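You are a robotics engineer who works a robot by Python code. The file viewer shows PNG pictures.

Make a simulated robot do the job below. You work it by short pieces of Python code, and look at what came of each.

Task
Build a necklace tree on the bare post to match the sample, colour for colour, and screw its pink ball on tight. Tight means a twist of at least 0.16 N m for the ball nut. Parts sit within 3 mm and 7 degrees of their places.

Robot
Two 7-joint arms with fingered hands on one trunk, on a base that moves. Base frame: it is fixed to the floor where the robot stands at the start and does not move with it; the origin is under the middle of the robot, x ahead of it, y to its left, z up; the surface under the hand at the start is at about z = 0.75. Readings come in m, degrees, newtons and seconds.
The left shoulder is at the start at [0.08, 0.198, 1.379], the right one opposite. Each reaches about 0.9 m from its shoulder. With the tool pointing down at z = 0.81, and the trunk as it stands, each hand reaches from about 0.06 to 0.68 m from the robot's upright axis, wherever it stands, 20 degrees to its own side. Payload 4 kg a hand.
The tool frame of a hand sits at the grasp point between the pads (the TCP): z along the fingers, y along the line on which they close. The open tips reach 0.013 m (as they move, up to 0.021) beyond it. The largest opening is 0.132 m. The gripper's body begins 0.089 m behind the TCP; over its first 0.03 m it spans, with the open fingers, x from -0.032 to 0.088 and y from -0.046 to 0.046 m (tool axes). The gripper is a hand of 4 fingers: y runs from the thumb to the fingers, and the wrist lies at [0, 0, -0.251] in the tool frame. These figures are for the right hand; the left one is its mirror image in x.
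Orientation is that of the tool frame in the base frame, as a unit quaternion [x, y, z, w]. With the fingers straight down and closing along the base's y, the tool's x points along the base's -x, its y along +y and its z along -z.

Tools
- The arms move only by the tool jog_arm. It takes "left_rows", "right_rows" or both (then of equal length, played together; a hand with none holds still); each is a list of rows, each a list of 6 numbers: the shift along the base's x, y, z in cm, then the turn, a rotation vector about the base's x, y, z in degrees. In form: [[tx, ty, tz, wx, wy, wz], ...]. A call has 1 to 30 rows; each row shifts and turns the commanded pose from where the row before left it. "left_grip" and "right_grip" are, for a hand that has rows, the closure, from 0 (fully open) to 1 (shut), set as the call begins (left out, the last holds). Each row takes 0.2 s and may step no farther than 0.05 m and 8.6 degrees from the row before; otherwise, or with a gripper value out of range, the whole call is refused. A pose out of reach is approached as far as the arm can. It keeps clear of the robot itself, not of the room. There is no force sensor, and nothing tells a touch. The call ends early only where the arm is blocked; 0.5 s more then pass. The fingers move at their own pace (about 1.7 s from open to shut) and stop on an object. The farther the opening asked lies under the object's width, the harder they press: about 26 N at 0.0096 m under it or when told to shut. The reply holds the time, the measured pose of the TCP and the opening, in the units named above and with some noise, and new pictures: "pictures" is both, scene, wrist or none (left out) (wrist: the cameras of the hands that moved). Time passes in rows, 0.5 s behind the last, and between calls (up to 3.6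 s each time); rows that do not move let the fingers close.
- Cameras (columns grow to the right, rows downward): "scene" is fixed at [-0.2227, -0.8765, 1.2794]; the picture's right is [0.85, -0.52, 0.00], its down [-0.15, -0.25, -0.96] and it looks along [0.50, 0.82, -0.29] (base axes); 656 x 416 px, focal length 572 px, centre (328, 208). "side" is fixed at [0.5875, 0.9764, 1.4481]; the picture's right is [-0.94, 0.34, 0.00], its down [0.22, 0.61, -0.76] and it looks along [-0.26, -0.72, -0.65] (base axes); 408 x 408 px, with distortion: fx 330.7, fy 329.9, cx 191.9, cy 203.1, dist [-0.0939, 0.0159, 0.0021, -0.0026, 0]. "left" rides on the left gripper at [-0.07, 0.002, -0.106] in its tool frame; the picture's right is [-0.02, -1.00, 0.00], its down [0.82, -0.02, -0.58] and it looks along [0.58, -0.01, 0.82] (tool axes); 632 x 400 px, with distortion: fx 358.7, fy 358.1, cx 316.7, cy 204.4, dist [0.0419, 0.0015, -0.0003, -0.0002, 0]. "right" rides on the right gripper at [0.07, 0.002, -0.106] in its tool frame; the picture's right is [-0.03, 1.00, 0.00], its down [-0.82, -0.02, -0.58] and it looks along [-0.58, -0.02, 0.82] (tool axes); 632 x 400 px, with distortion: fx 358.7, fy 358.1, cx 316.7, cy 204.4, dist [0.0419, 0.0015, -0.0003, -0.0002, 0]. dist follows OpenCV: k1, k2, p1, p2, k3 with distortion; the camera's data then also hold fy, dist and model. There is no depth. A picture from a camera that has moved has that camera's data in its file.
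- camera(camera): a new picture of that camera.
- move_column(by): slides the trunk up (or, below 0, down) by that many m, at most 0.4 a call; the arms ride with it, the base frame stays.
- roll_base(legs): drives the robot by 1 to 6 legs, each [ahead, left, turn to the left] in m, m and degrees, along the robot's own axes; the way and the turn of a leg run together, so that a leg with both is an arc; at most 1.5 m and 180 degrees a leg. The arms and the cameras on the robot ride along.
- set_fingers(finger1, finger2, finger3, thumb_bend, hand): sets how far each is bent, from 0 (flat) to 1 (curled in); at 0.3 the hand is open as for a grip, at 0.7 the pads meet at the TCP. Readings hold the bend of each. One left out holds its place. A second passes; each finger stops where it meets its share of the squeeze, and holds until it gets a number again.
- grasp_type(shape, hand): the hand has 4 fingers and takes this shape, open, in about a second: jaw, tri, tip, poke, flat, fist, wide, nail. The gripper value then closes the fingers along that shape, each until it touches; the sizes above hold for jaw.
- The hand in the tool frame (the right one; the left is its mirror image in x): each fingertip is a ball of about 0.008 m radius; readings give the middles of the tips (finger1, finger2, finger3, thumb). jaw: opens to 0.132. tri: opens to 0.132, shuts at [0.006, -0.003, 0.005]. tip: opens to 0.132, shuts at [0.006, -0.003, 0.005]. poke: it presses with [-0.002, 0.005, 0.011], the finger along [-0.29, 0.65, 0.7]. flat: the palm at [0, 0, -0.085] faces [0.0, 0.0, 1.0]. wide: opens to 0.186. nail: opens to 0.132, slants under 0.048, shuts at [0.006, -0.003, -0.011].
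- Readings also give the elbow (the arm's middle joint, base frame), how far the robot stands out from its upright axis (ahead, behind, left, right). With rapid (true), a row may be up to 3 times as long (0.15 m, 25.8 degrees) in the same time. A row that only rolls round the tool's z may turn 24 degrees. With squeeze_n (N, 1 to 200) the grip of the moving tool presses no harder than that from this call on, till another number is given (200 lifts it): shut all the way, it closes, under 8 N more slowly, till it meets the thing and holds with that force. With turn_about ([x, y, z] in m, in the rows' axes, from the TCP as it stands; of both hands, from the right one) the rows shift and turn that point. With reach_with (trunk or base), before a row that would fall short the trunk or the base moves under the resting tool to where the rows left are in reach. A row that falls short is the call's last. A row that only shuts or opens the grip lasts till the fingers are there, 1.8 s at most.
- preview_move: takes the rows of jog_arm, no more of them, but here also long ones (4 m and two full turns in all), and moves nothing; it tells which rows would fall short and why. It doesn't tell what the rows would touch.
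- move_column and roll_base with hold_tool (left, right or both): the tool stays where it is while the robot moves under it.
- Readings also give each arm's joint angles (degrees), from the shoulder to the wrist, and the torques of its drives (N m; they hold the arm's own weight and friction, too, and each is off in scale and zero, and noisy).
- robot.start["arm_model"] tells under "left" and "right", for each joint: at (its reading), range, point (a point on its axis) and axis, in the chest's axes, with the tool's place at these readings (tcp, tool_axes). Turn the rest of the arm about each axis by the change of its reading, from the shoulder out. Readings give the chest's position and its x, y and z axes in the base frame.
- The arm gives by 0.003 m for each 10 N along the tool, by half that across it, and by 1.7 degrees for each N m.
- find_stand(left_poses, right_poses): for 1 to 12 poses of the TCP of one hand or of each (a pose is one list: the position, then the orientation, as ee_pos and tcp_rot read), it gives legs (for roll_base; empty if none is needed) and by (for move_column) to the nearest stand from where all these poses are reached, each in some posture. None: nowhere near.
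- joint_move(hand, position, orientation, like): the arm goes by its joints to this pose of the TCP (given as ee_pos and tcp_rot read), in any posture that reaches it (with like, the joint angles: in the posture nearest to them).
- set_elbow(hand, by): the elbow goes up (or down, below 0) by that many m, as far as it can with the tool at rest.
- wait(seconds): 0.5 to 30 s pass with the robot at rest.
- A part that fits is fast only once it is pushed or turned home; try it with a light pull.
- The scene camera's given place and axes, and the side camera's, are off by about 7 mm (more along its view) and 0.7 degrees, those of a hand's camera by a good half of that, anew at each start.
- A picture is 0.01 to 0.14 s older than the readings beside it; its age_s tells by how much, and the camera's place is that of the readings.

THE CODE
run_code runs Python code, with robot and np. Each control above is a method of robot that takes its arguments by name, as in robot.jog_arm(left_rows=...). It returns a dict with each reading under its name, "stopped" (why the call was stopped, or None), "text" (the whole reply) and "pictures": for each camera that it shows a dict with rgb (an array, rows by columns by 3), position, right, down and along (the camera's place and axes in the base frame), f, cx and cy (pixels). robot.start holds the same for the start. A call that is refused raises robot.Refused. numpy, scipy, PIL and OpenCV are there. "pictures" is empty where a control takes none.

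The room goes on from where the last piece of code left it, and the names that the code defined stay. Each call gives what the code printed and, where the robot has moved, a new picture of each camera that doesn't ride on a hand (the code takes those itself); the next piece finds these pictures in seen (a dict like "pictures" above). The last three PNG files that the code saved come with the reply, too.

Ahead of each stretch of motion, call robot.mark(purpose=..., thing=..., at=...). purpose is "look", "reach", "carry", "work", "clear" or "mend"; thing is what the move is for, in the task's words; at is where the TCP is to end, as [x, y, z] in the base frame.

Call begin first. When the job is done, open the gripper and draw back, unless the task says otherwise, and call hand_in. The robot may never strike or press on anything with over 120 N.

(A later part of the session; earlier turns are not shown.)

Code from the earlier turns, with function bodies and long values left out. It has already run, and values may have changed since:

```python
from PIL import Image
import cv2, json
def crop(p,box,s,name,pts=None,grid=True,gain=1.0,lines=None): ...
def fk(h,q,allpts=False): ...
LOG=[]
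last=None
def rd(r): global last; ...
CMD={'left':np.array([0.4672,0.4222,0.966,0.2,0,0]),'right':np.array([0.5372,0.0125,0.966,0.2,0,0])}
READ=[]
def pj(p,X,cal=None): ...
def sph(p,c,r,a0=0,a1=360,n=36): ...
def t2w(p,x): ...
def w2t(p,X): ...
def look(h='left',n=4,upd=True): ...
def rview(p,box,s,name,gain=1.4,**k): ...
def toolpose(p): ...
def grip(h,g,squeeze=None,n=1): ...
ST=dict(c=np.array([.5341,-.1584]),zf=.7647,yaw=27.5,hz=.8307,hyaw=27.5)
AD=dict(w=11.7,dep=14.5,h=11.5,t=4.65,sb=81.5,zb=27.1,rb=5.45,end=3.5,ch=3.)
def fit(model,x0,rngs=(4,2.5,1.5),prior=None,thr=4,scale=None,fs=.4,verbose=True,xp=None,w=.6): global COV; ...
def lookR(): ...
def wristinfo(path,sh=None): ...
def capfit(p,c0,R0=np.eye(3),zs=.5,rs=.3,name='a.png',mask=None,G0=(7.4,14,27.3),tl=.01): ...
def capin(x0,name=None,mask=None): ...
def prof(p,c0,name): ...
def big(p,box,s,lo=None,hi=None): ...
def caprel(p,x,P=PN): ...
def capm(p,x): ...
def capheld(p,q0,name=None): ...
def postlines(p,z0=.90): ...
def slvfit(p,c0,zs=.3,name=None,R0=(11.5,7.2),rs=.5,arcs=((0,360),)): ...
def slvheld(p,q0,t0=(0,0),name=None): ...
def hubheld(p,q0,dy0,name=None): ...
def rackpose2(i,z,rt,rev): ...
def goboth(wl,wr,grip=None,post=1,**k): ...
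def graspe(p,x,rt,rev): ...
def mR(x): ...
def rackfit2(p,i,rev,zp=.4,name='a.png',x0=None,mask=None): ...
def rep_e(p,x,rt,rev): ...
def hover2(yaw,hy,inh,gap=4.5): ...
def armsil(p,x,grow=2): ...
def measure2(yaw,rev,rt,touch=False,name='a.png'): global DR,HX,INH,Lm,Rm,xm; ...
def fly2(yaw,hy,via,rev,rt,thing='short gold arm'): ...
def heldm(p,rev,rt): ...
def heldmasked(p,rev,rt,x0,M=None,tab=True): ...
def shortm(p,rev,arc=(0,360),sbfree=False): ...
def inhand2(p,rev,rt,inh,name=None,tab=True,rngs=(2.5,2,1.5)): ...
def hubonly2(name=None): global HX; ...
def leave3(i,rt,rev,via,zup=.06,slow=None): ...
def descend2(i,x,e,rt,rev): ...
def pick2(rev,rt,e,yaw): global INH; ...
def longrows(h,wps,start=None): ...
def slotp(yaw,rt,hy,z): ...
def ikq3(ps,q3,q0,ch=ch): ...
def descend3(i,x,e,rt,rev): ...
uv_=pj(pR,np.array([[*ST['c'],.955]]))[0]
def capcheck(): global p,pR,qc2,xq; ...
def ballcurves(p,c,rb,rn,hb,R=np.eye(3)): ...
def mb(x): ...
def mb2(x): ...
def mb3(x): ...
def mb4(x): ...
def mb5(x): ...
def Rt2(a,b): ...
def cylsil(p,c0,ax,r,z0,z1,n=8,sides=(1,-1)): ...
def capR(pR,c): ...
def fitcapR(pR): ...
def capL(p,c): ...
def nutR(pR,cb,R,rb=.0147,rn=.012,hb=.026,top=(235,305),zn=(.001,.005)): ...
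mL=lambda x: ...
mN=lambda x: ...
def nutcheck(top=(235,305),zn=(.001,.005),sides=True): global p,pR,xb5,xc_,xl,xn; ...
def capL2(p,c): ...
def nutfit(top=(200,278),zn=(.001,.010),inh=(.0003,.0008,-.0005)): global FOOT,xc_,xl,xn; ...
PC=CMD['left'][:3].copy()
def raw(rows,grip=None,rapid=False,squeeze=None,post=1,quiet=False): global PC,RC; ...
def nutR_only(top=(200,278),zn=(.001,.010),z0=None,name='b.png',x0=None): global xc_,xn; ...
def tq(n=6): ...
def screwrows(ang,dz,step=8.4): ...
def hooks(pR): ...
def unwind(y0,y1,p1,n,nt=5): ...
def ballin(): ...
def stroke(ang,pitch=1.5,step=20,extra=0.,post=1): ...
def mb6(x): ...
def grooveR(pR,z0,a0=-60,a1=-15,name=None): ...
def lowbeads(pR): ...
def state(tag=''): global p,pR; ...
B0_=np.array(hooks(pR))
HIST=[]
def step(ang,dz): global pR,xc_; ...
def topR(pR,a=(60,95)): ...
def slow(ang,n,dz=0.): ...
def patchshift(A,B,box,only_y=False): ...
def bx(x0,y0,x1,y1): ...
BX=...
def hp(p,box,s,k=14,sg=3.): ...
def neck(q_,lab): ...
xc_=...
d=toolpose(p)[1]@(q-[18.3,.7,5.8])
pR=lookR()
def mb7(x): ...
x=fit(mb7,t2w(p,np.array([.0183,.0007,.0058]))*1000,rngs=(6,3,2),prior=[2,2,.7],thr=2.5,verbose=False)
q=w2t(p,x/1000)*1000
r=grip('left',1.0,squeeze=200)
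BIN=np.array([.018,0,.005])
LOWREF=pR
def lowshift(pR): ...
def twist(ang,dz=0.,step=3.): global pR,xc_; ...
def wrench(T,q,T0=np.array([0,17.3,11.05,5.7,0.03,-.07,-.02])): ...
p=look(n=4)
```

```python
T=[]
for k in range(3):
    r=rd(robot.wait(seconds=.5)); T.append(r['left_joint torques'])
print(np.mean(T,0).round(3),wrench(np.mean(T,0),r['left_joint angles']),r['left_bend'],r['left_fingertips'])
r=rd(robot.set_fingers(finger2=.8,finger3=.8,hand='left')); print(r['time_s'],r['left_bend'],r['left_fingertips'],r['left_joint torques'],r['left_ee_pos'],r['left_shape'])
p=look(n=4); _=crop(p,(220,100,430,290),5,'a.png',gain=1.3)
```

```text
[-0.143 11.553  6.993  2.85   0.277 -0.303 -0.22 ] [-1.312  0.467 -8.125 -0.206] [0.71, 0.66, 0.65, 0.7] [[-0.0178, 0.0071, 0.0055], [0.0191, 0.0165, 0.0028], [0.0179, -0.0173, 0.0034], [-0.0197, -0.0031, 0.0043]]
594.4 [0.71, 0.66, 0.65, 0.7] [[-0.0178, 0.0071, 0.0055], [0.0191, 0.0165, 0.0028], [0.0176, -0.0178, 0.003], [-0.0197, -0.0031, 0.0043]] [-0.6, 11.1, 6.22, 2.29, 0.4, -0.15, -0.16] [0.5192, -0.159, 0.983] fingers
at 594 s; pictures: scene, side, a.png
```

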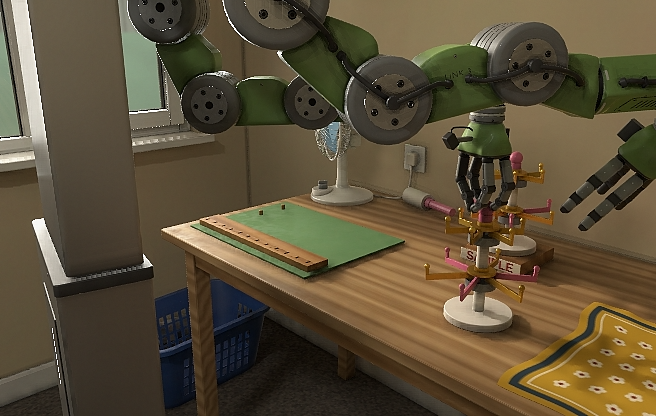

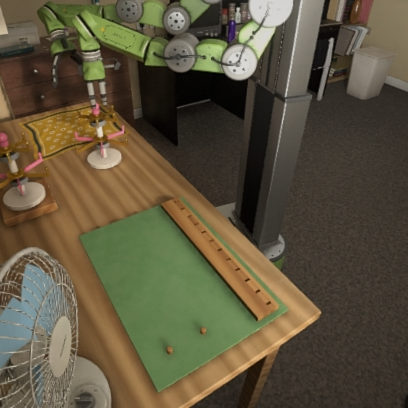

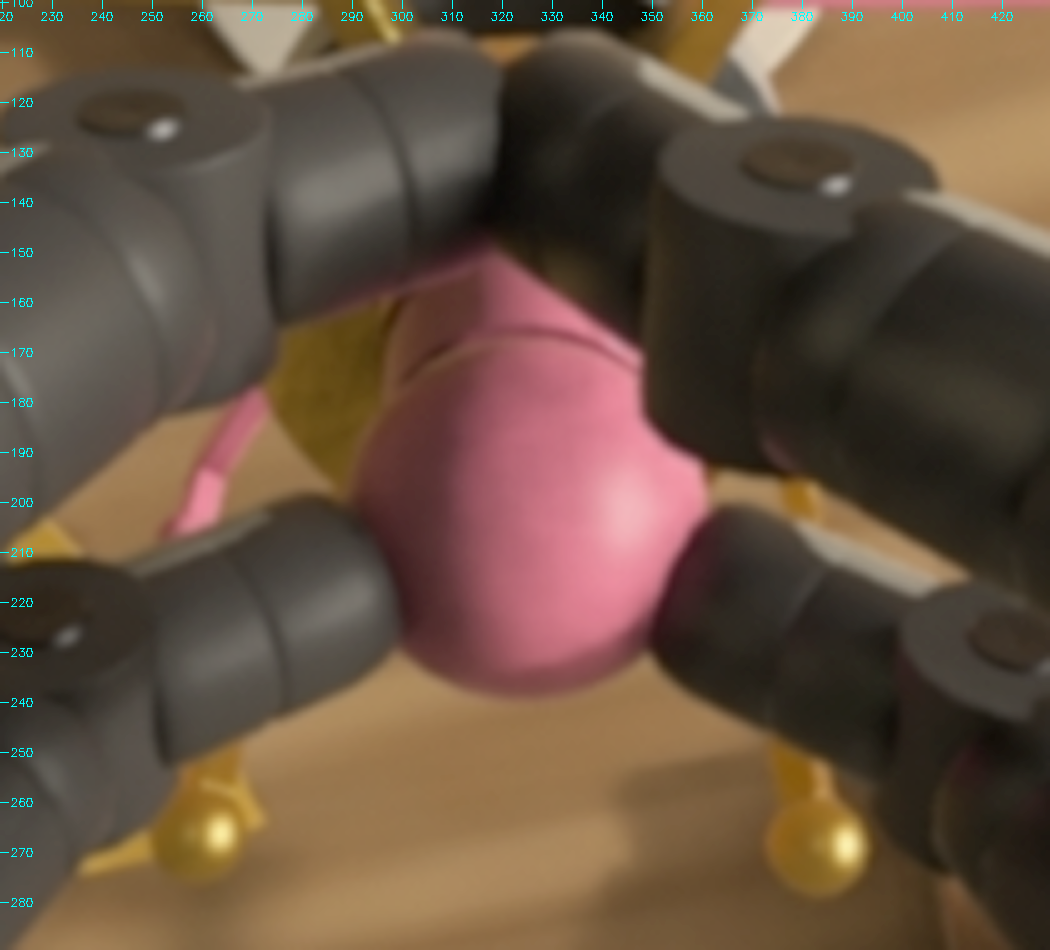

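```python
robot.mark(purpose="work",thing="pink ball: last tightening with four pads",at=[.533,-.159,.977])
r=raw([[0,0,.5,0,0,0]]*3,grip=.73,post=1); print(r['left_shape'],r['left_fingertips'])
assert min(abs(t_[1]) for t_ in r['left_fingertips'])>.0235
d=(np.array([.5322,-.1592,.9768])-PC)*1000; print(d)
r=raw([np.r_[d*k,0,0,0] for k in (.2,.3,.3,.2)])
p=look(n=6); pR=lookR()
x=fit(mb6,t2w(p,np.array([.0003,.0007,.0055]))*1000,rngs=(6,3,2),prior=[3,3,3],thr=2.5,verbose=False); q=w2t(p,x/1000)*1000
cl=[pj(p,sph(p,t2w(p,np.array([.0003,.0007,.005])),.01455))]
print('ball in tool',q.round(1),pj(p,x[None]/1000).round(1),'centred would be',pj(p,t2w(p,np.array([.0003,.0007,.005]))[None]).round(1),'TCP',toolpose(p)[0].round(4))
crop(p,(230,100,420,260),5,'a.png',gain=1.3,lines=cl)
_=rview(pR,(int(uv_[0])-80,int(uv_[1])-60,int(uv_[0])+80,int(uv_[1])+70),7,'b.png')
```

```text
t 597.0 pos [0.5175, -0.1585, 0.9792] cmd [ 0.5153 -0.1585  0.9773] q [-32.9, 23.8, 55.9, 28.8, 53.6, -139.4, -8.4] 
 tq [0.05, 17.21, 11.05, 5.5, 0.01, -0.11, -0.05] w 0.0365 None
jaw [[-0.0182, 0.026, 0.0054], [0.0178, 0.0259, 0.0045], [0.0176, -0.0251, 0.0057], [-0.0193, -0.0256, 0.0046]]
[16.9467 -0.6873 -0.4772]
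t 598.1 pos [0.5332, -0.1588, 0.9788] cmd [ 0.5322 -0.1592  0.9768] q [-31.9, 28.2, 51.2, 28.0, 51.8, -137.0, -11.1] 
 tq [0.04, 17.09, 11.46, 6.11, -0.01, 0.01, -0.09] w 0.0365 None
ball in tool [1.5 0.9 6. ] [[322.9 178.6]] centred would be [[323.6 177.2]] TCP [ 0.5338 -0.1574  0.9791]
at 598 s; pictures: scene, side, a.png, b.png
```

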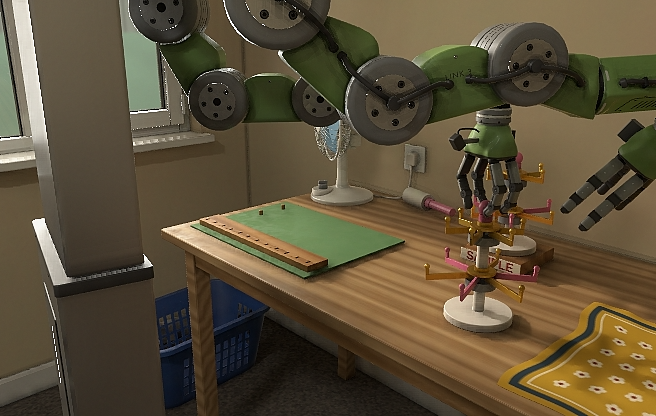

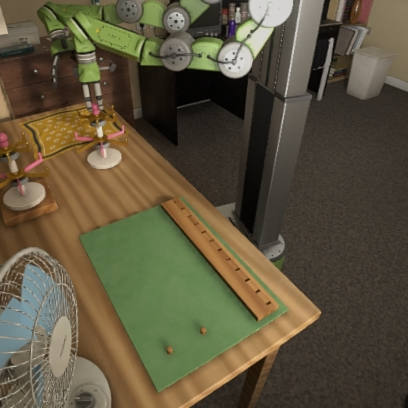

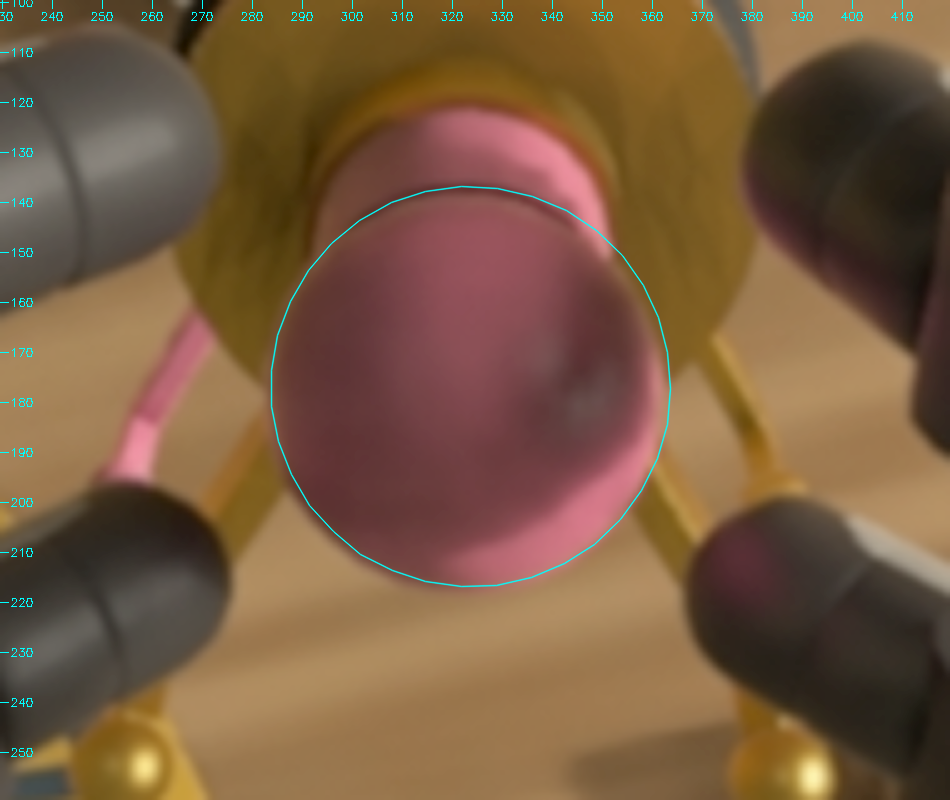

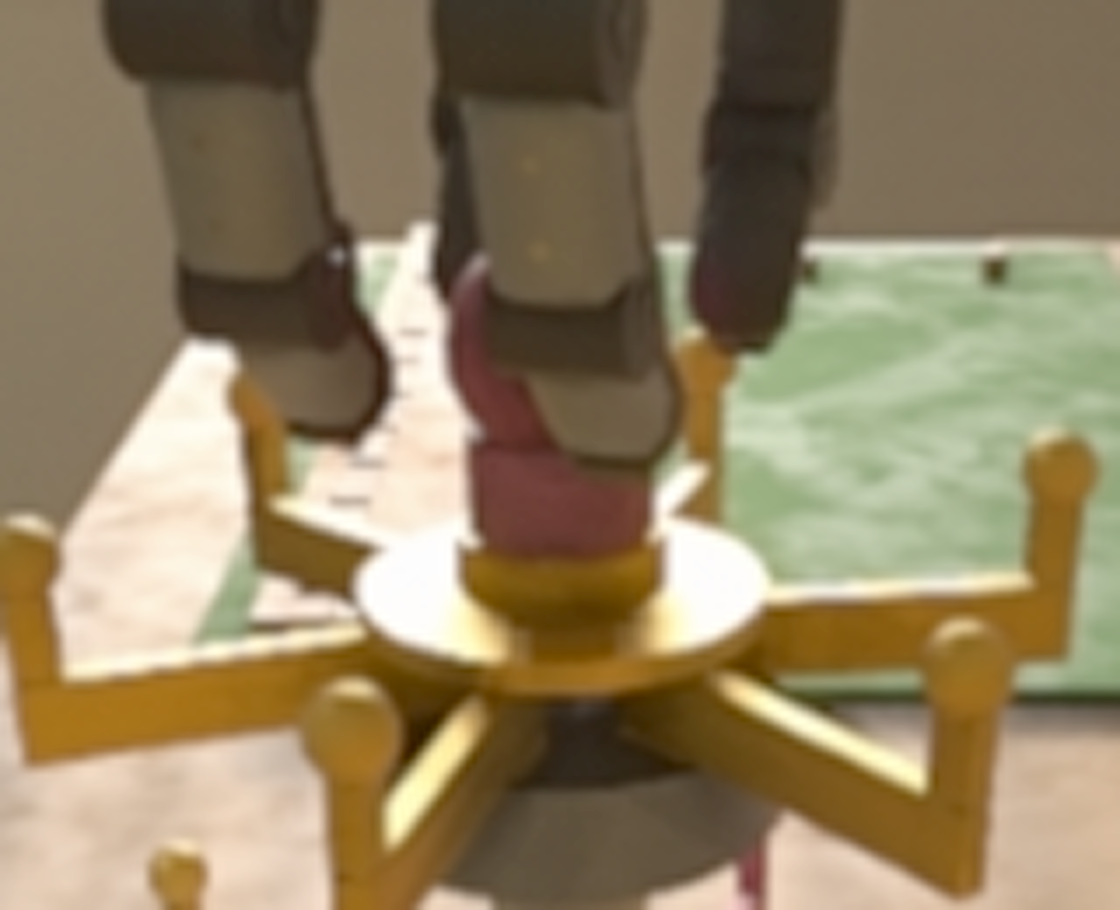

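```python
CMD['left']=np.r_[PC,-185,0,0]
robot.mark(purpose="work",thing="pink ball nut (last tightening)",at=[0.533,-0.159,0.977])
r=raw([[0.9,0,-0.7,0,0,0]])
CMD['left']=np.r_[PC,-185,0,0]
r=grip('left',1.0,squeeze=200)
print(r['left_joint torques'], r['left_ee_pos'])
state('gripped')
rview(pR,(int(uv_[0])-110,int(uv_[1])-190,int(uv_[0])+110,int(uv_[1])+50),5,'b.png')
Image.fromarray(p['rgb']).resize((1264,800),Image.LANCZOS).save('a.png')
```

```text
t 598.6 pos [0.5345, -0.1594, 0.9782] cmd [ 0.5331 -0.1592  0.9761] q [-32.0, 28.4, 50.8, 28.1, 51.5, -136.6, -11.4] 
 tq [0.15, 17.37, 11.33, 5.52, 0.01, -0.1, -0.08] w 0.0365 None
grip 0.0009 jaw [[-0.0179, 0.0117, 0.005], [0.0181, 0.0135, 0.0048], [0.0174, -0.0137, 0.0049], [-0.0191, -0.0054, 0.0059]] None
[-0.2, 17.75, 11.29, 5.59, 0.18, 0.21, 0.06] [0.5341, -0.1589, 0.9782]
gripped cap [1.06 2.2 ] beads [ 22.3 146.8 207.9 265.3 326.7] ball in tool [0.4 1.  4.3]
at 600 s; pictures: scene, side, b.png, a.png
```

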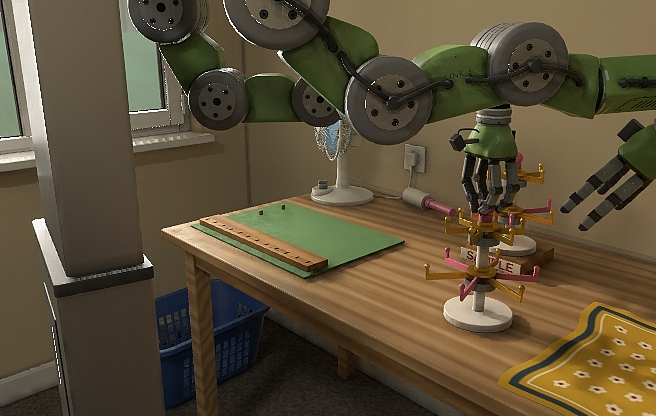

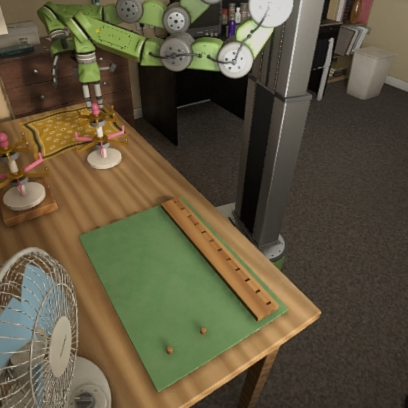

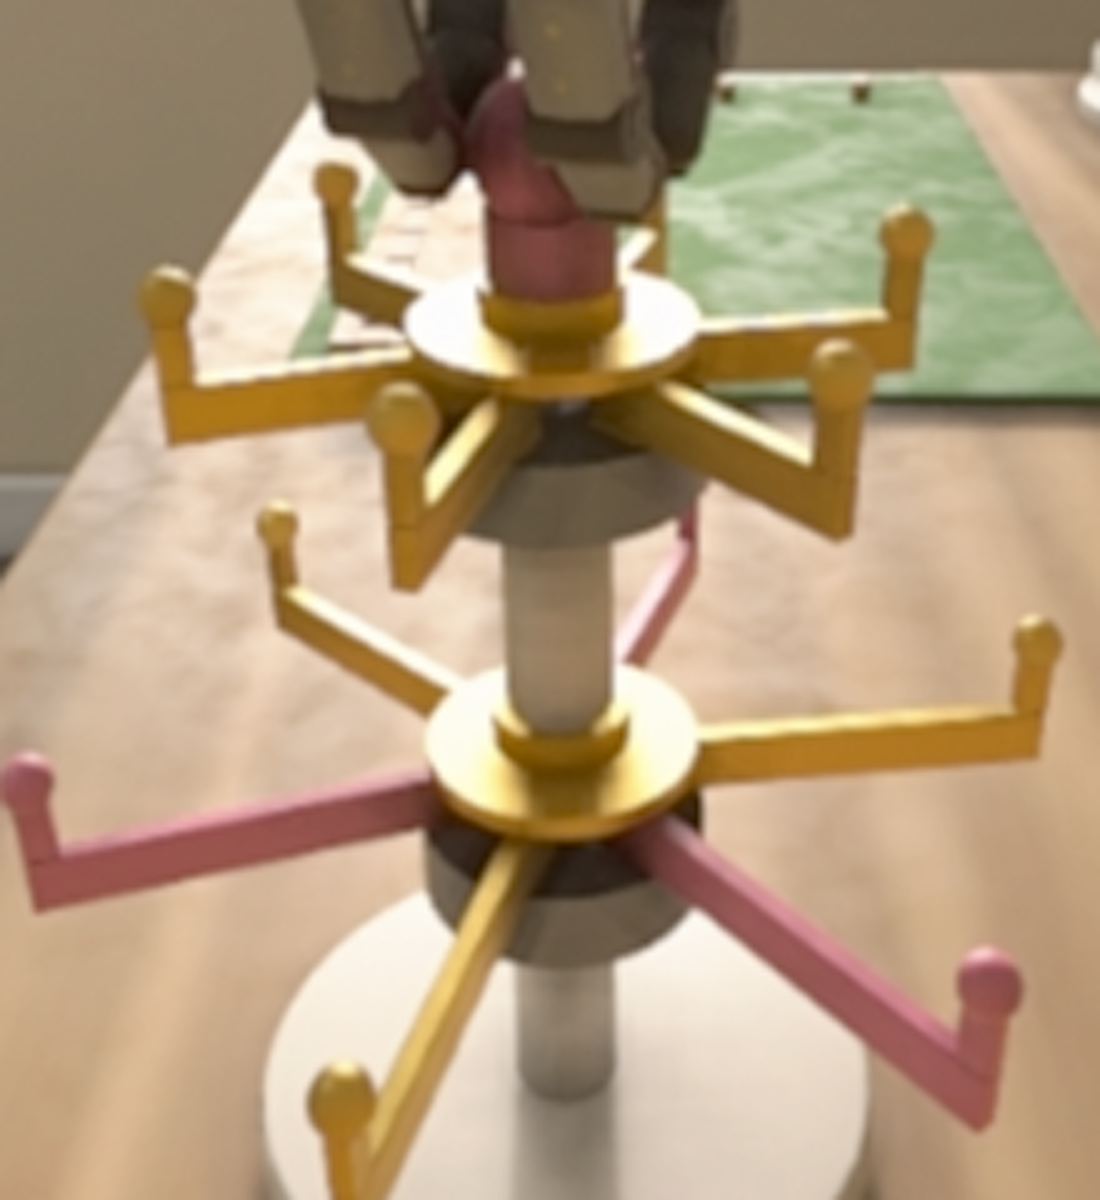

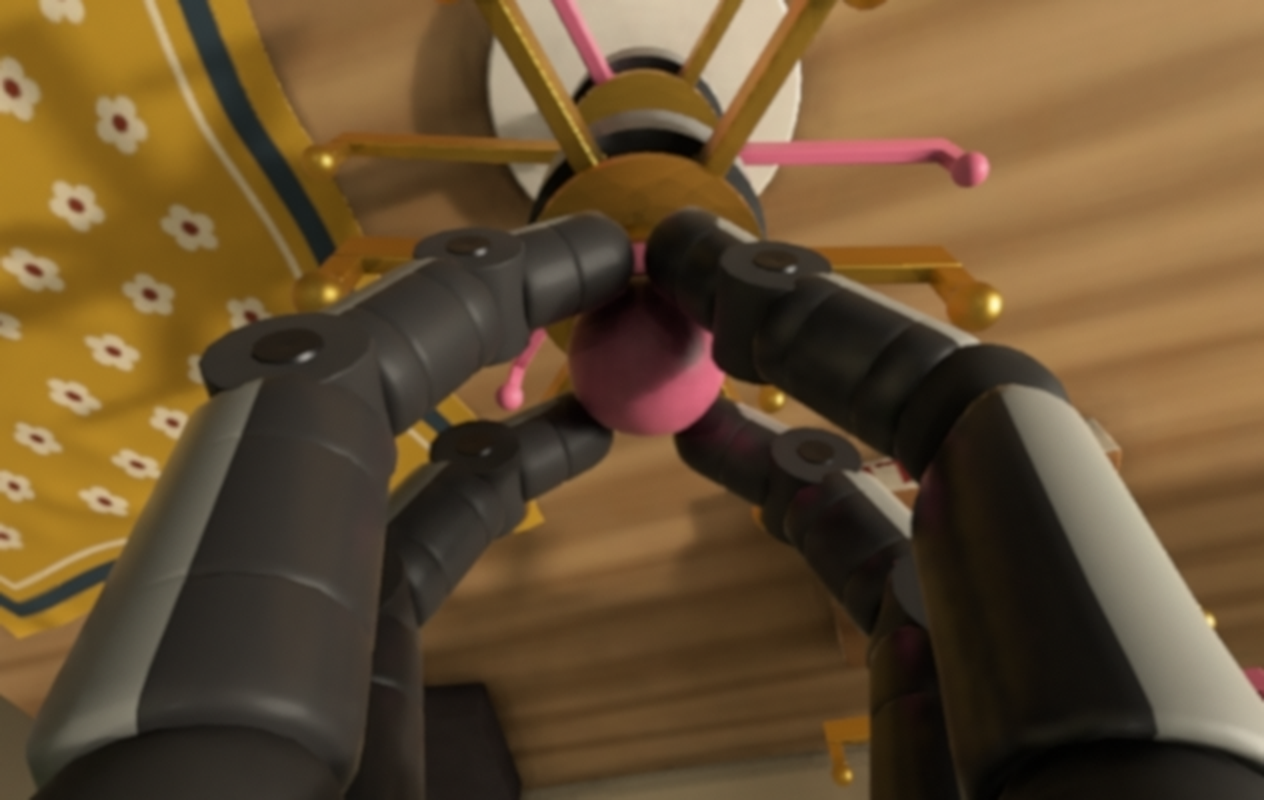

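```python
for i in range(3):
    t=slow(-5,2)
    pR=lookR(); xc_,_=fitcapR(pR); d=np.array(hooks(pR))-B0_; print('   cap',xc_.round(2),'beads',d.round(1))
    if t<-0.33 or d[3]<-5: break
```

```text
t 601.2 yaw -190.0 z 0.9796 q7 -15.9 tq [1.13, 16.02, 10.02, 5.19, -0.2, -0.21, -0.1] [[-0.0179, 0.0062, 0.0025], [0.0182, 0.004, 0.0021], [0.0174, -0.0057, 0.0017], [-0.0198, -0.002, 0.0035]]
   cap [1.09 2.23] beads [ 2.5 -1.1 -2.5 -2.1  3.7]
t 602.0 yaw -195.0 z 0.9799 q7 -20.6 tq [-0.67, 15.92, 9.16, 4.84, 0.18, -0.06, -0.08] [[-0.0179, 0.0062, 0.0025], [0.0182, 0.004, 0.0021], [0.0174, -0.0057, 0.0017], [-0.0198, -0.002, 0.0035]]
   cap [1.28 2.21] beads [ 2.7 -1.3 -2.4 -2.   5.7]
t 602.7 yaw -200.0 z 0.9807 q7 -25.3 tq [0.74, 16.03, 9.75, 5.05, -0.44, -0.12, -0.09] [[-0.0179, 0.0062, 0.0025], [0.0182, 0.004, 0.0021], [0.0174, -0.0057, 0.0017], [-0.0198, -0.002, 0.0035]]
   cap [1.21 2.37] beads [ 2.8 -1.2 -2.6 -2.1  5.6]
at 603 s; pictures: scene, side
```

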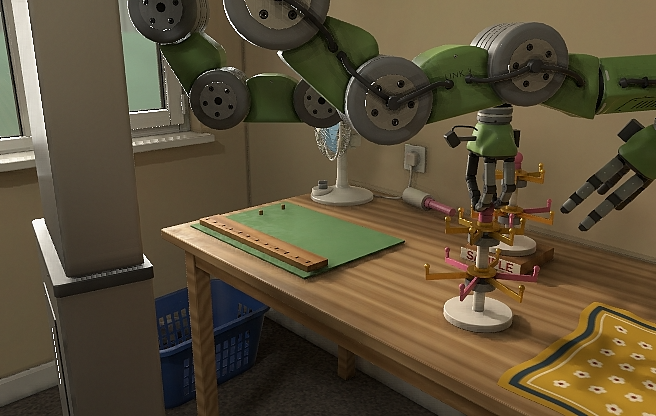

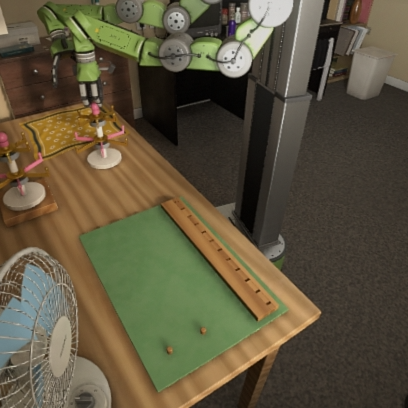

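```python
state('now')
rview(pR,(int(uv_[0])-110,int(uv_[1])-190,int(uv_[0])+110,int(uv_[1])+50),5,'b.png')
Image.fromarray(p['rgb']).resize((1264,800),Image.LANCZOS).save('a.png')
```

```text
now cap [1.21 2.37] beads [ 22.4 146.5 207.7 265.4 328.9] ball in tool [-0.5  0.1  7.8]
at 603 s; pictures: b.png, a.png
```

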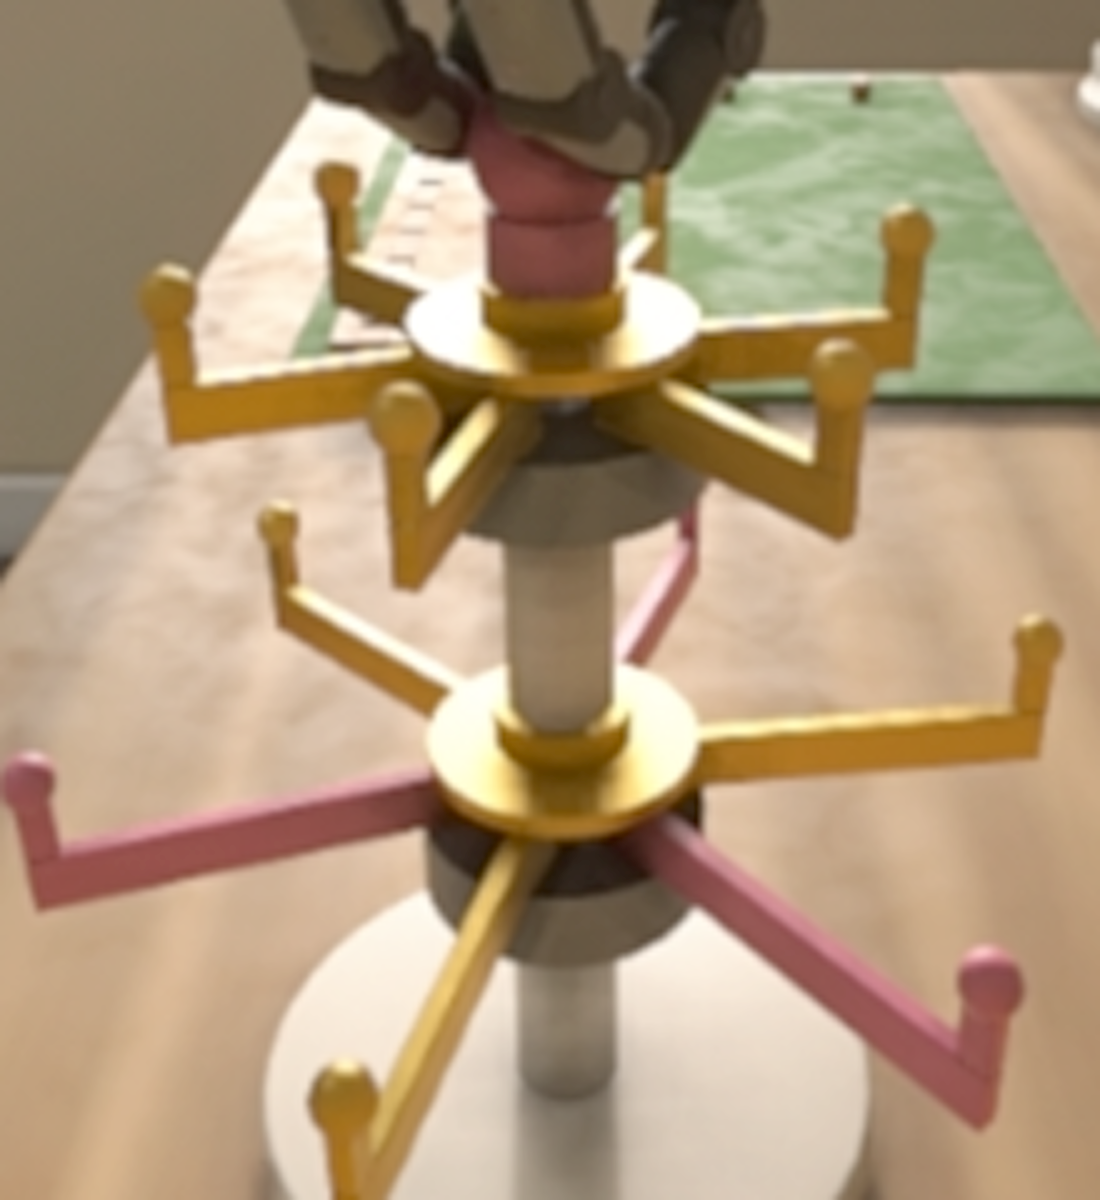

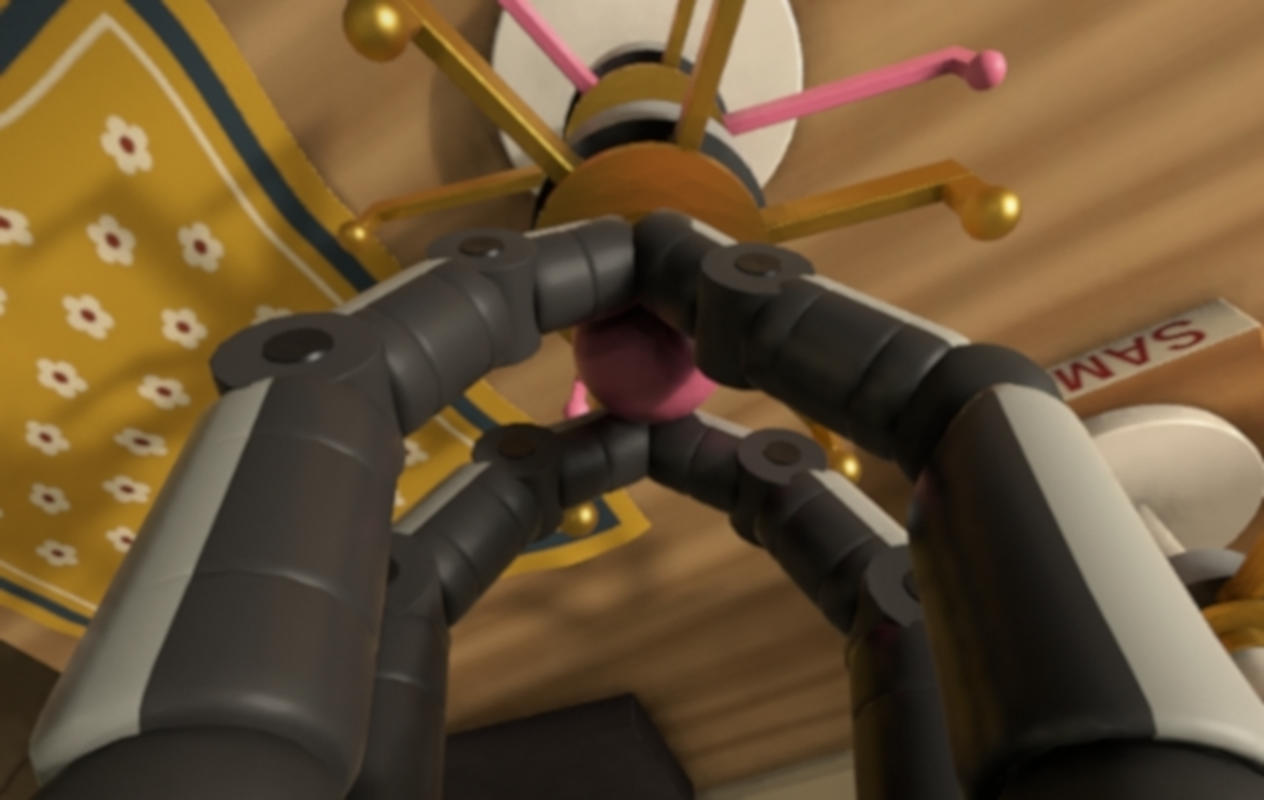

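```python
print(type(LOG[0]), (LOG[0].keys() if isinstance(LOG[0],dict) else LOG[0][:2]))
print(type(READ[0]), (READ[0].keys() if isinstance(READ[0],dict) else len(READ[0])))
print(last['text'])
```

```text
<class 'dict'> dict_keys(['position', 'right', 'down', 'along', 'f', 'cx', 'cy', 'fy', 'dist', 'model', 'age_s', 'rgb', 'cam', 'tag', 'rs', 'pos_all', '_R'])
<class 'tuple'> 3
time_s: 602.7
left_ee_pos: [0.5355, -0.1581, 0.9807]
left_tcp_rot: [0.985, -0.171, 0.0, 0.001]
left_gripper_width: 0.0013
left_shape: jaw
left_bend: [0.71, 0.72, 0.72, 0.71]
left_fingertips: [[-0.0179, 0.0062, 0.0025], [0.0182, 0.004, 0.0021], [0.0174, -0.0057, 0.0017], [-0.0198, -0.002, 0.0035]]
left_joint angles: [-31.9, 29.2, 48.8, 30.1, 52.7, -138.2, -25.3]
left_joint torques: [0.74, 16.03, 9.75, 5.05, -0.44, -0.12, -0.09]
left_elbow: [0.2746, 0.0057, 1.1718]
right_ee_pos: [0.584, -0.3409, 1.0189]
right_tcp_rot: [0.756, -0.581, -0.24, -0.183]
right_gripper_width: 0.1318
right_shape: jaw
right_bend: [0.3, 0.3, 0.3, 0.3]
right_fingertips: [[0.0182, 0.0747, 0.0051], [-0.0179, 0.0735, 0.0046], [-0.0181, -0.0748, 0.0052], [0.018, -0.0739, 0.0049]]
right_joint angles: [21.7, 48.1, 42.9, 2.1, 149.9, 147.9, -89.7]
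right_joint torques: [-0.77, 19.27, 12.31, 5.66, 0.41, 0.5, -0.07]
right_elbow: [0.3338, -0.3675, 1.2452]
left joints allow a turn about the tool's z of: [160.0, -210.0]
trunk travel left (down, up): [-0.731, 0.109]
robot x, y, heading: [-0.0188, -0.0635, 0.2]
stands out: [0.696, 0.275, 0.289, 0.481]
chest position: [-0.0166, -0.0647, 1.3167]
chest axes: [[1.0, 0.0021, -0.0028], [-0.0021, 1.0, 0.0017], [0.0028, -0.0017, 1.0]]
at 603 s; pictures: none, as the robot has not moved
```

```python
print([type(a) for a in READ[0]], READ[0][0] if not isinstance(READ[0][0],dict) else '')
print(type(LOG[-1]['rs']), (LOG[-1]['rs'][0].keys() if isinstance(LOG[-1]['rs'],list) and isinstance(LOG[-1]['rs'][0],dict) else LOG[-1]['rs'].keys() if isinstance(LOG[-1]['rs'],dict) else ''))
prev=None
for q in LOG:
    rs=q.get('rs')
    if not rs: continue
    a=rs[0] if isinstance(rs,list) else rs
    if not isinstance(a,dict) or 'left_shape' not in a: continue
    key=(a['time_s'])
    if key==prev: continue
    prev=key
    if a['left_shape'] not in('jaw',) or a['time_s']>575:
        tq=np.mean([b['left_joint torques'] for b in rs],0).round(2).tolist() if isinstance(rs,list) else a['left_joint torques']
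        print(a['time_s'],a['left_shape'],a['left_gripper_width'],a['left_bend'],a['left_fingertips'],tq if a['time_s']>575 else '')
```

```text
[<class 'str'>, <class 'numpy.ndarray'>, <class 'dict'>] right
<class 'list'> dict_keys(['stopped', 'taken'])
at 603 s; pictures: none, as the robot has not moved
```

```python
print(READ[0][2].keys())
for h,c,a in READ:
    if h!='left': continue
    if 'left_shape' in a and (a['left_shape']!='jaw' or a['time_s']>560):
        print(a['time_s'],a['left_shape'],a['left_gripper_width'],a['left_bend'],a['left_fingertips'],a['left_joint torques'] if a['time_s']>560 else '')
print(AD, ST)
```

```text
154, 0.0075], [-0.0186, -0.035, 0.0051]] 
23.9 fingers 0.0566 [0.53, 0.64, 0.64, 0.53] [[-0.0176, 0.0345, 0.0047], [0.0184, 0.0164, 0.0083], [0.018, -0.0154, 0.0075], [-0.0186, -0.035, 0.0051]] 
25.8 fingers 0.0566 [0.53, 0.65, 0.64, 0.53] [[-0.0176, 0.0345, 0.0047], [0.0181, 0.0153, 0.0078], [0.018, -0.0154, 0.0075], [-0.0186, -0.035, 0.0051]] 
26.3 fingers 0.0566 [0.53, 0.65, 0.64, 0.53] [[-0.0176, 0.0345, 0.0047], [0.0181, 0.0153, 0.0078], [0.018, -0.0154, 0.0075], [-0.0186, -0.035, 0.0051]] 
33.5 tri 0.0794 [0.47, 0.47, 0.47, 0.46] [[-0.0169, 0.0474, 0.0062], [0.0182, 0.0469, 0.0063], [0.0183, -0.0461, 0.0052], [-0.018, -0.0469, 0.0063]] 
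35.0 tri 0.0794 [0.47, 0.47, 0.47, 0.46] [[-0.0169, 0.0474, 0.0062], [0.0182, 0.0469, 0.0063], [0.0183, -0.0461, 0.0052], [-0.018, -0.0469, 0.0063]] 
37.7 fingers 0.0787 [0.47, 0.58, 0.49, 0.47] [[-0.0169, 0.0474, 0.0062], [0.0176, 0.0266, 0.0042], [0.018, -0.042, 0.0061], [-0.018, -0.0469, 0.0063]] 
41.7 fingers 0.0783 [0.47, 0.58, 0.49, 0.47] [[-0.0169, 0.0474, 0.0062], [0.0176, 0.0266, 0.0042], [0.018, -0.042, 0.0061], [-0.018, -0.0469, 0.0063]] 
45.2 fingers 0.0783 [0.47, 0.58, 0.49, 0.47] [[-0.0169, 0.0474, 0.0062], [0.0176, 0.0266, 0.0042], [0.018, -0.042, 0.0061], [-0.018, -0.0469, 0.0063]] 
46.3 fingers 0.0783 [0.47, 0.58, 0.49, 0.47] [[-0.0169, 0.0474, 0.0062], [0.0176, 0.0266, 0.0042], [0.018, -0.042, 0.0061], [-0.018, -0.0469, 0.0063]] 
46.8 fingers 0.0783 [0.47, 0.58, 0.49, 0.47] [[-0.0169, 0.0474, 0.0062], [0.0176, 0.0266, 0.0042], [0.018, -0.042, 0.0061], [-0.018, -0.0469, 0.0063]] 
48.5 fingers 0.0783 [0.47, 0.59, 0.49, 0.47] [[-0.0169, 0.0474, 0.0062], [0.0176, 0.0266, 0.0042], [0.018, -0.042, 0.0061], [-0.018, -0.0469, 0.0063]] 
50.6 fingers 0.0783 [0.47, 0.59, 0.49, 0.47] [[-0.0169, 0.0474, 0.0062], [0.0176, 0.026, 0.005], [0.0176, -0.0429, 0.0064], [-0.018, -0.0469, 0.0063]] 
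51.1 fingers 0.0783 [0.47, 0.59, 0.49, 0.47] [[-0.0169, 0.0474, 0.0062], [0.0176, 0.026, 0.005], [0.0176, -0.0429, 0.0064], [-0.018, -0.0469, 0.0063]] 
212.5 fingers 0.0506 [0.58, 0.59, 0.58, 0.52] [[-0.0184, 0.028, 0.0058], [0.0184, 0.026, 0.0063], [0.0176, -0.027, 0.0057], [-0.019, -0.0376, 0.0056]] 
215.2 fingers 0.0608 [0.52, 0.56, 0.56, 0.52] [[-0.0181, 0.037, 0.0049], [0.0182, 0.0307, 0.005], [0.0178, -0.0314, 0.0052], [-0.019, -0.0376, 0.0056]] 
218.9 fingers 0.0608 [0.52, 0.61, 0.61, 0.52] [[-0.0181, 0.037, 0.0049], [0.0178, 0.023, 0.0047], [0.0176, -0.022, 0.0049], [-0.019, -0.0376, 0.0056]] 
221.8 fingers 0.0608 [0.52, 0.51, 0.51, 0.52] [[-0.0181, 0.037, 0.0049], [0.0178, 0.0401, 0.0045], [0.0179, -0.0387, 0.006], [-0.019, -0.0376, 0.0056]] 
224.1 fingers 0.0608 [0.52, 0.51, 0.51, 0.52] [[-0.0181, 0.037, 0.0049], [0.018, 0.0387, 0.0051], [0.0179, -0.0387, 0.006], [-0.019, -0.0376, 0.0056]] 
225.6 fingers 0.0608 [0.52, 0.51, 0.52, 0.52] [[-0.0181, 0.037, 0.0049], [0.018, 0.0387, 0.0051], [0.0179, -0.0378, 0.0062], [-0.019, -0.0376, 0.0056]] 
227.0 fingers 0.0608 [0.52, 0.51, 0.51, 0.52] [[-0.0181, 0.037, 0.0049], [0.018, 0.0387, 0.0051], [0.0184, -0.0377, 0.0073], [-0.019, -0.0376, 0.0056]] 
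238.1 fingers 0.0342 [0.6, 0.51, 0.51, 0.6] [[-0.0179, 0.0254, 0.0044], [0.018, 0.0387, 0.0051], [0.0184, -0.0377, 0.0073], [-0.0188, -0.0255, 0.005]] 
239.2 fingers 0.034 [0.6, 0.51, 0.51, 0.6] [[-0.0179, 0.0254, 0.0044], [0.018, 0.0387, 0.0051], [0.0184, -0.0377, 0.0073], [-0.0185, -0.0237, 0.0056]] 
242.1 fingers 0.0208 [0.63, 0.51, 0.51, 0.66] [[-0.018, 0.0192, 0.0058], [0.018, 0.0387, 0.0051], [0.0184, -0.0377, 0.0073], [-0.0186, -0.0167, 0.0068]] 
242.9 fingers 0.0208 [0.63, 0.51, 0.51, 0.66] [[-0.018, 0.0192, 0.0058], [0.018, 0.0387, 0.0051], [0.0184, -0.0377, 0.0073], [-0.0186, -0.0167, 0.0068]] 
246.5 nail 0.0384 [0.63, 0.63, 0.63, 0.47] [[-0.0183, 0.0273, -0.0109], [0.0181, 0.0266, -0.0105], [0.0176, -0.0272, -0.0105], [-0.018, -0.0275, -0.0116]] 
251.7 nail 0.0484 [0.59, 0.59, 0.59, 0.4] [[-0.0186, 0.0323, -0.0113], [0.0181, 0.0314, -0.0104], [0.018, -0.0317, -0.0109], [-0.018, -0.0319, -0.011]] 
252.9 nail 0.0484 [0.59, 0.59, 0.59, 0.4] [[-0.0186, 0.0323, -0.0113], [0.0181, 0.0314, -0.0104], [0.018, -0.0317, -0.0109], [-0.018, -0.0319, -0.011]] 
255.4 nail 0.0378 [0.63, 0.63, 0.63, 0.47] [[-0.0174, 0.0269, -0.0112], [0.0171, 0.0264, -0.011], [0.0178, -0.0271, -0.0112], [-0.0186, -0.0281, -0.0105]] 
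260.6 nail 0.0367 [0.63, 0.64, 0.64, 0.46] [[-0.0177, 0.0263, -0.0112], [0.0178, 0.0262, -0.0108], [0.0183, -0.0248, -0.0112], [-0.0175, -0.0283, -0.0103]] 
262.9 nail 0.0368 [0.63, 0.63, 0.64, 0.46] [[-0.0177, 0.0263, -0.0112], [0.0178, 0.0262, -0.0108], [0.0183, -0.0248, -0.0112], [-0.0175, -0.0283, -0.0103]] 
264.4 nail 0.0364 [0.63, 0.63, 0.64, 0.46] [[-0.0177, 0.0263, -0.0112], [0.0178, 0.0262, -0.0108], [0.0183, -0.0248, -0.0112], [-0.0175, -0.0283, -0.0103]] 
265.9 nail 0.0364 [0.64, 0.64, 0.64, 0.45] [[-0.0177, 0.0263, -0.0112], [0.0178, 0.0262, -0.0108], [0.0183, -0.0248, -0.0112], [-0.0175, -0.0283, -0.0103]] 
267.1 nail 0.0364 [0.64, 0.64, 0.64, 0.45] [[-0.0177, 0.0263, -0.0112], [0.0178, 0.0262, -0.0108], [0.0183, -0.0248, -0.0112], [-0.0175, -0.0283, -0.0103]] 
269.7 fingers 0.047 [0.57, 0.57, 0.57, 0.42] [[-0.0185, 0.03, 0.0017], [0.0181, 0.0307, 0.002], [0.0175, -0.0316, 0.0011], [-0.0192, -0.0308, -0.0064]] 
275.6 fingers 0.0547 [0.52, 0.52, 0.52, 0.44] [[-0.018, 0.0383, 0.0047], [0.0177, 0.0376, 0.0049], [0.0186, -0.0382, 0.0047], [-0.0192, -0.0308, -0.0064]] 
277.3 fingers 0.0547 [0.52, 0.52, 0.52, 0.44] [[-0.018, 0.0383, 0.0047], [0.0177, 0.0376, 0.0049], [0.0186, -0.0382, 0.0047], [-0.0192, -0.0308, -0.0064]] 
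281.0 fingers 0.0547 [0.52, 0.64, 0.64, 0.45] [[-0.018, 0.0383, 0.0047], [0.0179, 0.017, 0.0076], [0.0184, -0.0166, 0.0062], [-0.0192, -0.0308, -0.0064]] 
286.7 fingers 0.0547 [0.52, 0.64, 0.64, 0.45] [[-0.018, 0.0383, 0.0047], [0.0179, 0.017, 0.0076], [0.0184, -0.0166, 0.0062], [-0.0192, -0.0308, -0.0064]] 
288.8 fingers 0.0547 [0.52, 0.64, 0.64, 0.45] [[-0.018, 0.0383, 0.0047], [0.0179, 0.017, 0.0076], [0.0184, -0.0166, 0.0062], [-0.0192, -0.0308, -0.0064]] 
290.3 fingers 0.0547 [0.52, 0.64, 0.64, 0.45] [[-0.018, 0.0383, 0.0047], [0.0179, 0.017, 0.0076], [0.0184, -0.0166, 0.0062], [-0.0192, -0.0308, -0.0064]] 
291.4 fingers 0.0547 [0.52, 0.64, 0.64, 0.45] [[-0.018, 0.0383, 0.0047], [0.0179, 0.017, 0.0076], [0.0184, -0.0166, 0.0062], [-0.0192, -0.0308, -0.0064]] 
453.1 nail 0.0487 [0.59, 0.59, 0.59, 0.4] [[-0.0186, 0.0317, -0.0117], [0.0181, 0.0324, -0.0105], [0.0177, -0.0324, -0.0113], [-0.0172, -0.032, -0.0105]] 
458.6 nail 0.0487 [0.59, 0.59, 0.59, 0.4] [[-0.0186, 0.0317, -0.0117], [0.0181, 0.0324, -0.0105], [0.0177, -0.0324, -0.0113], [-0.0172, -0.032, -0.0105]] 
459.2 nail 0.0487 [0.59, 0.59, 0.59, 0.4] [[-0.0186, 0.0317, -0.0117], [0.0181, 0.0324, -0.0105], [0.0177, -0.0324, -0.0113], [-0.0172, -0.032, -0.0105]] 
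461.6 nail 0.0372 [0.63, 0.64, 0.64, 0.46] [[-0.0178, 0.0272, -0.0106], [0.0187, 0.0251, -0.0113], [0.0181, -0.0263, -0.011], [-0.0189, -0.0281, -0.0109]] 
469.0 nail 0.0366 [0.63, 0.64, 0.64, 0.46] [[-0.0178, 0.0272, -0.0106], [0.0187, 0.0251, -0.0113], [0.0181, -0.0263, -0.011], [-0.0189, -0.0281, -0.0109]] 
470.2 nail 0.0366 [0.63, 0.64, 0.64, 0.46] [[-0.0178, 0.0272, -0.0106], [0.0187, 0.0251, -0.0113], [0.0181, -0.0263, -0.011], [-0.0189, -0.0281, -0.0109]] 
472.1 nail 0.0366 [0.63, 0.64, 0.64, 0.46] [[-0.0178, 0.0272, -0.0106], [0.0187, 0.0251, -0.0113], [0.0181, -0.0263, -0.011], [-0.0189, -0.0281, -0.0109]] 
473.2 nail 0.0366 [0.63, 0.64, 0.64, 0.46] [[-0.0178, 0.0272, -0.0106], [0.0187, 0.0251, -0.0113], [0.0181, -0.0263, -0.011], [-0.0189, -0.0281, -0.0109]] 
476.0 nail 0.0486 [0.59, 0.59, 0.59, 0.41] [[-0.0182, 0.0318, -0.0117], [0.0182, 0.0317, -0.0112], [0.0191, -0.0318, -0.0109], [-0.0193, -0.0324, -0.0108]] 
{'w': 11.7, 'dep': 14.5, 'h': 11.5, 't': 4.65, 'sb': 81.5, 'zb': 27.1, 'rb': 5.45, 'end': 3.5, 'ch': 3.0} {'c': array([ 0.5341, -0.1584]), 'zf': 0.7647, 'yaw': 27.5, 'hz': 0.9225, 'hyaw': np.float64(28.36489605148124), 'hz1': np.float64(0.8321410695105956)}
at 603 s; pictures: none, as the robot has not moved
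```

```python
print(BX)
idx=[i for i,q in enumerate(LOG) if q['cam']=='right'][-22:]
print(idx,[LOG[i].get('tag') for i in idx])
u,v=int(uv_[0]),int(uv_[1])
box=(u-22,v-185,u+22,v-120)
def enh(q,box=box,s=6):
    a=q['rgb'][box[1]:box[3],box[0]:box[2]].astype(np.float32)
    a=cv2.resize(a,None,fx=s,fy=s,interpolation=cv2.INTER_CUBIC)
    return np.clip((a-30)*1.9,0,255).astype(np.uint8)
L_=[enh(LOG[i]) for i in idx[-18:]]
Image.fromarray(np.vstack([np.hstack(L_[k*6:k*6+6]) for k in range(3)])).save('a.png')
```

```text
{'groove': (315, 203, 331, 210), 'capL': (338, 172, 352, 183), 'capR': (294, 172, 308, 182), 'hubU': (306, 138, 334, 147), 'capLow': (304, 81, 338, 93), 'hubLow': (302, 54, 340, 65), 'base': (368, 21, 383, 51), 'bg': (254, 229, 294, 239)}
[362, 364, 365, 368, 369, 370, 371, 372, 373, 377, 378, 379, 380, 382, 383, 384, 388, 389, 391, 392, 393, 394] ['', '', '', '', '', '', '', '', '', '', '', '', '', '', '', '', '', '', '', '', '', '']
at 603 s; pictures: a.png
```

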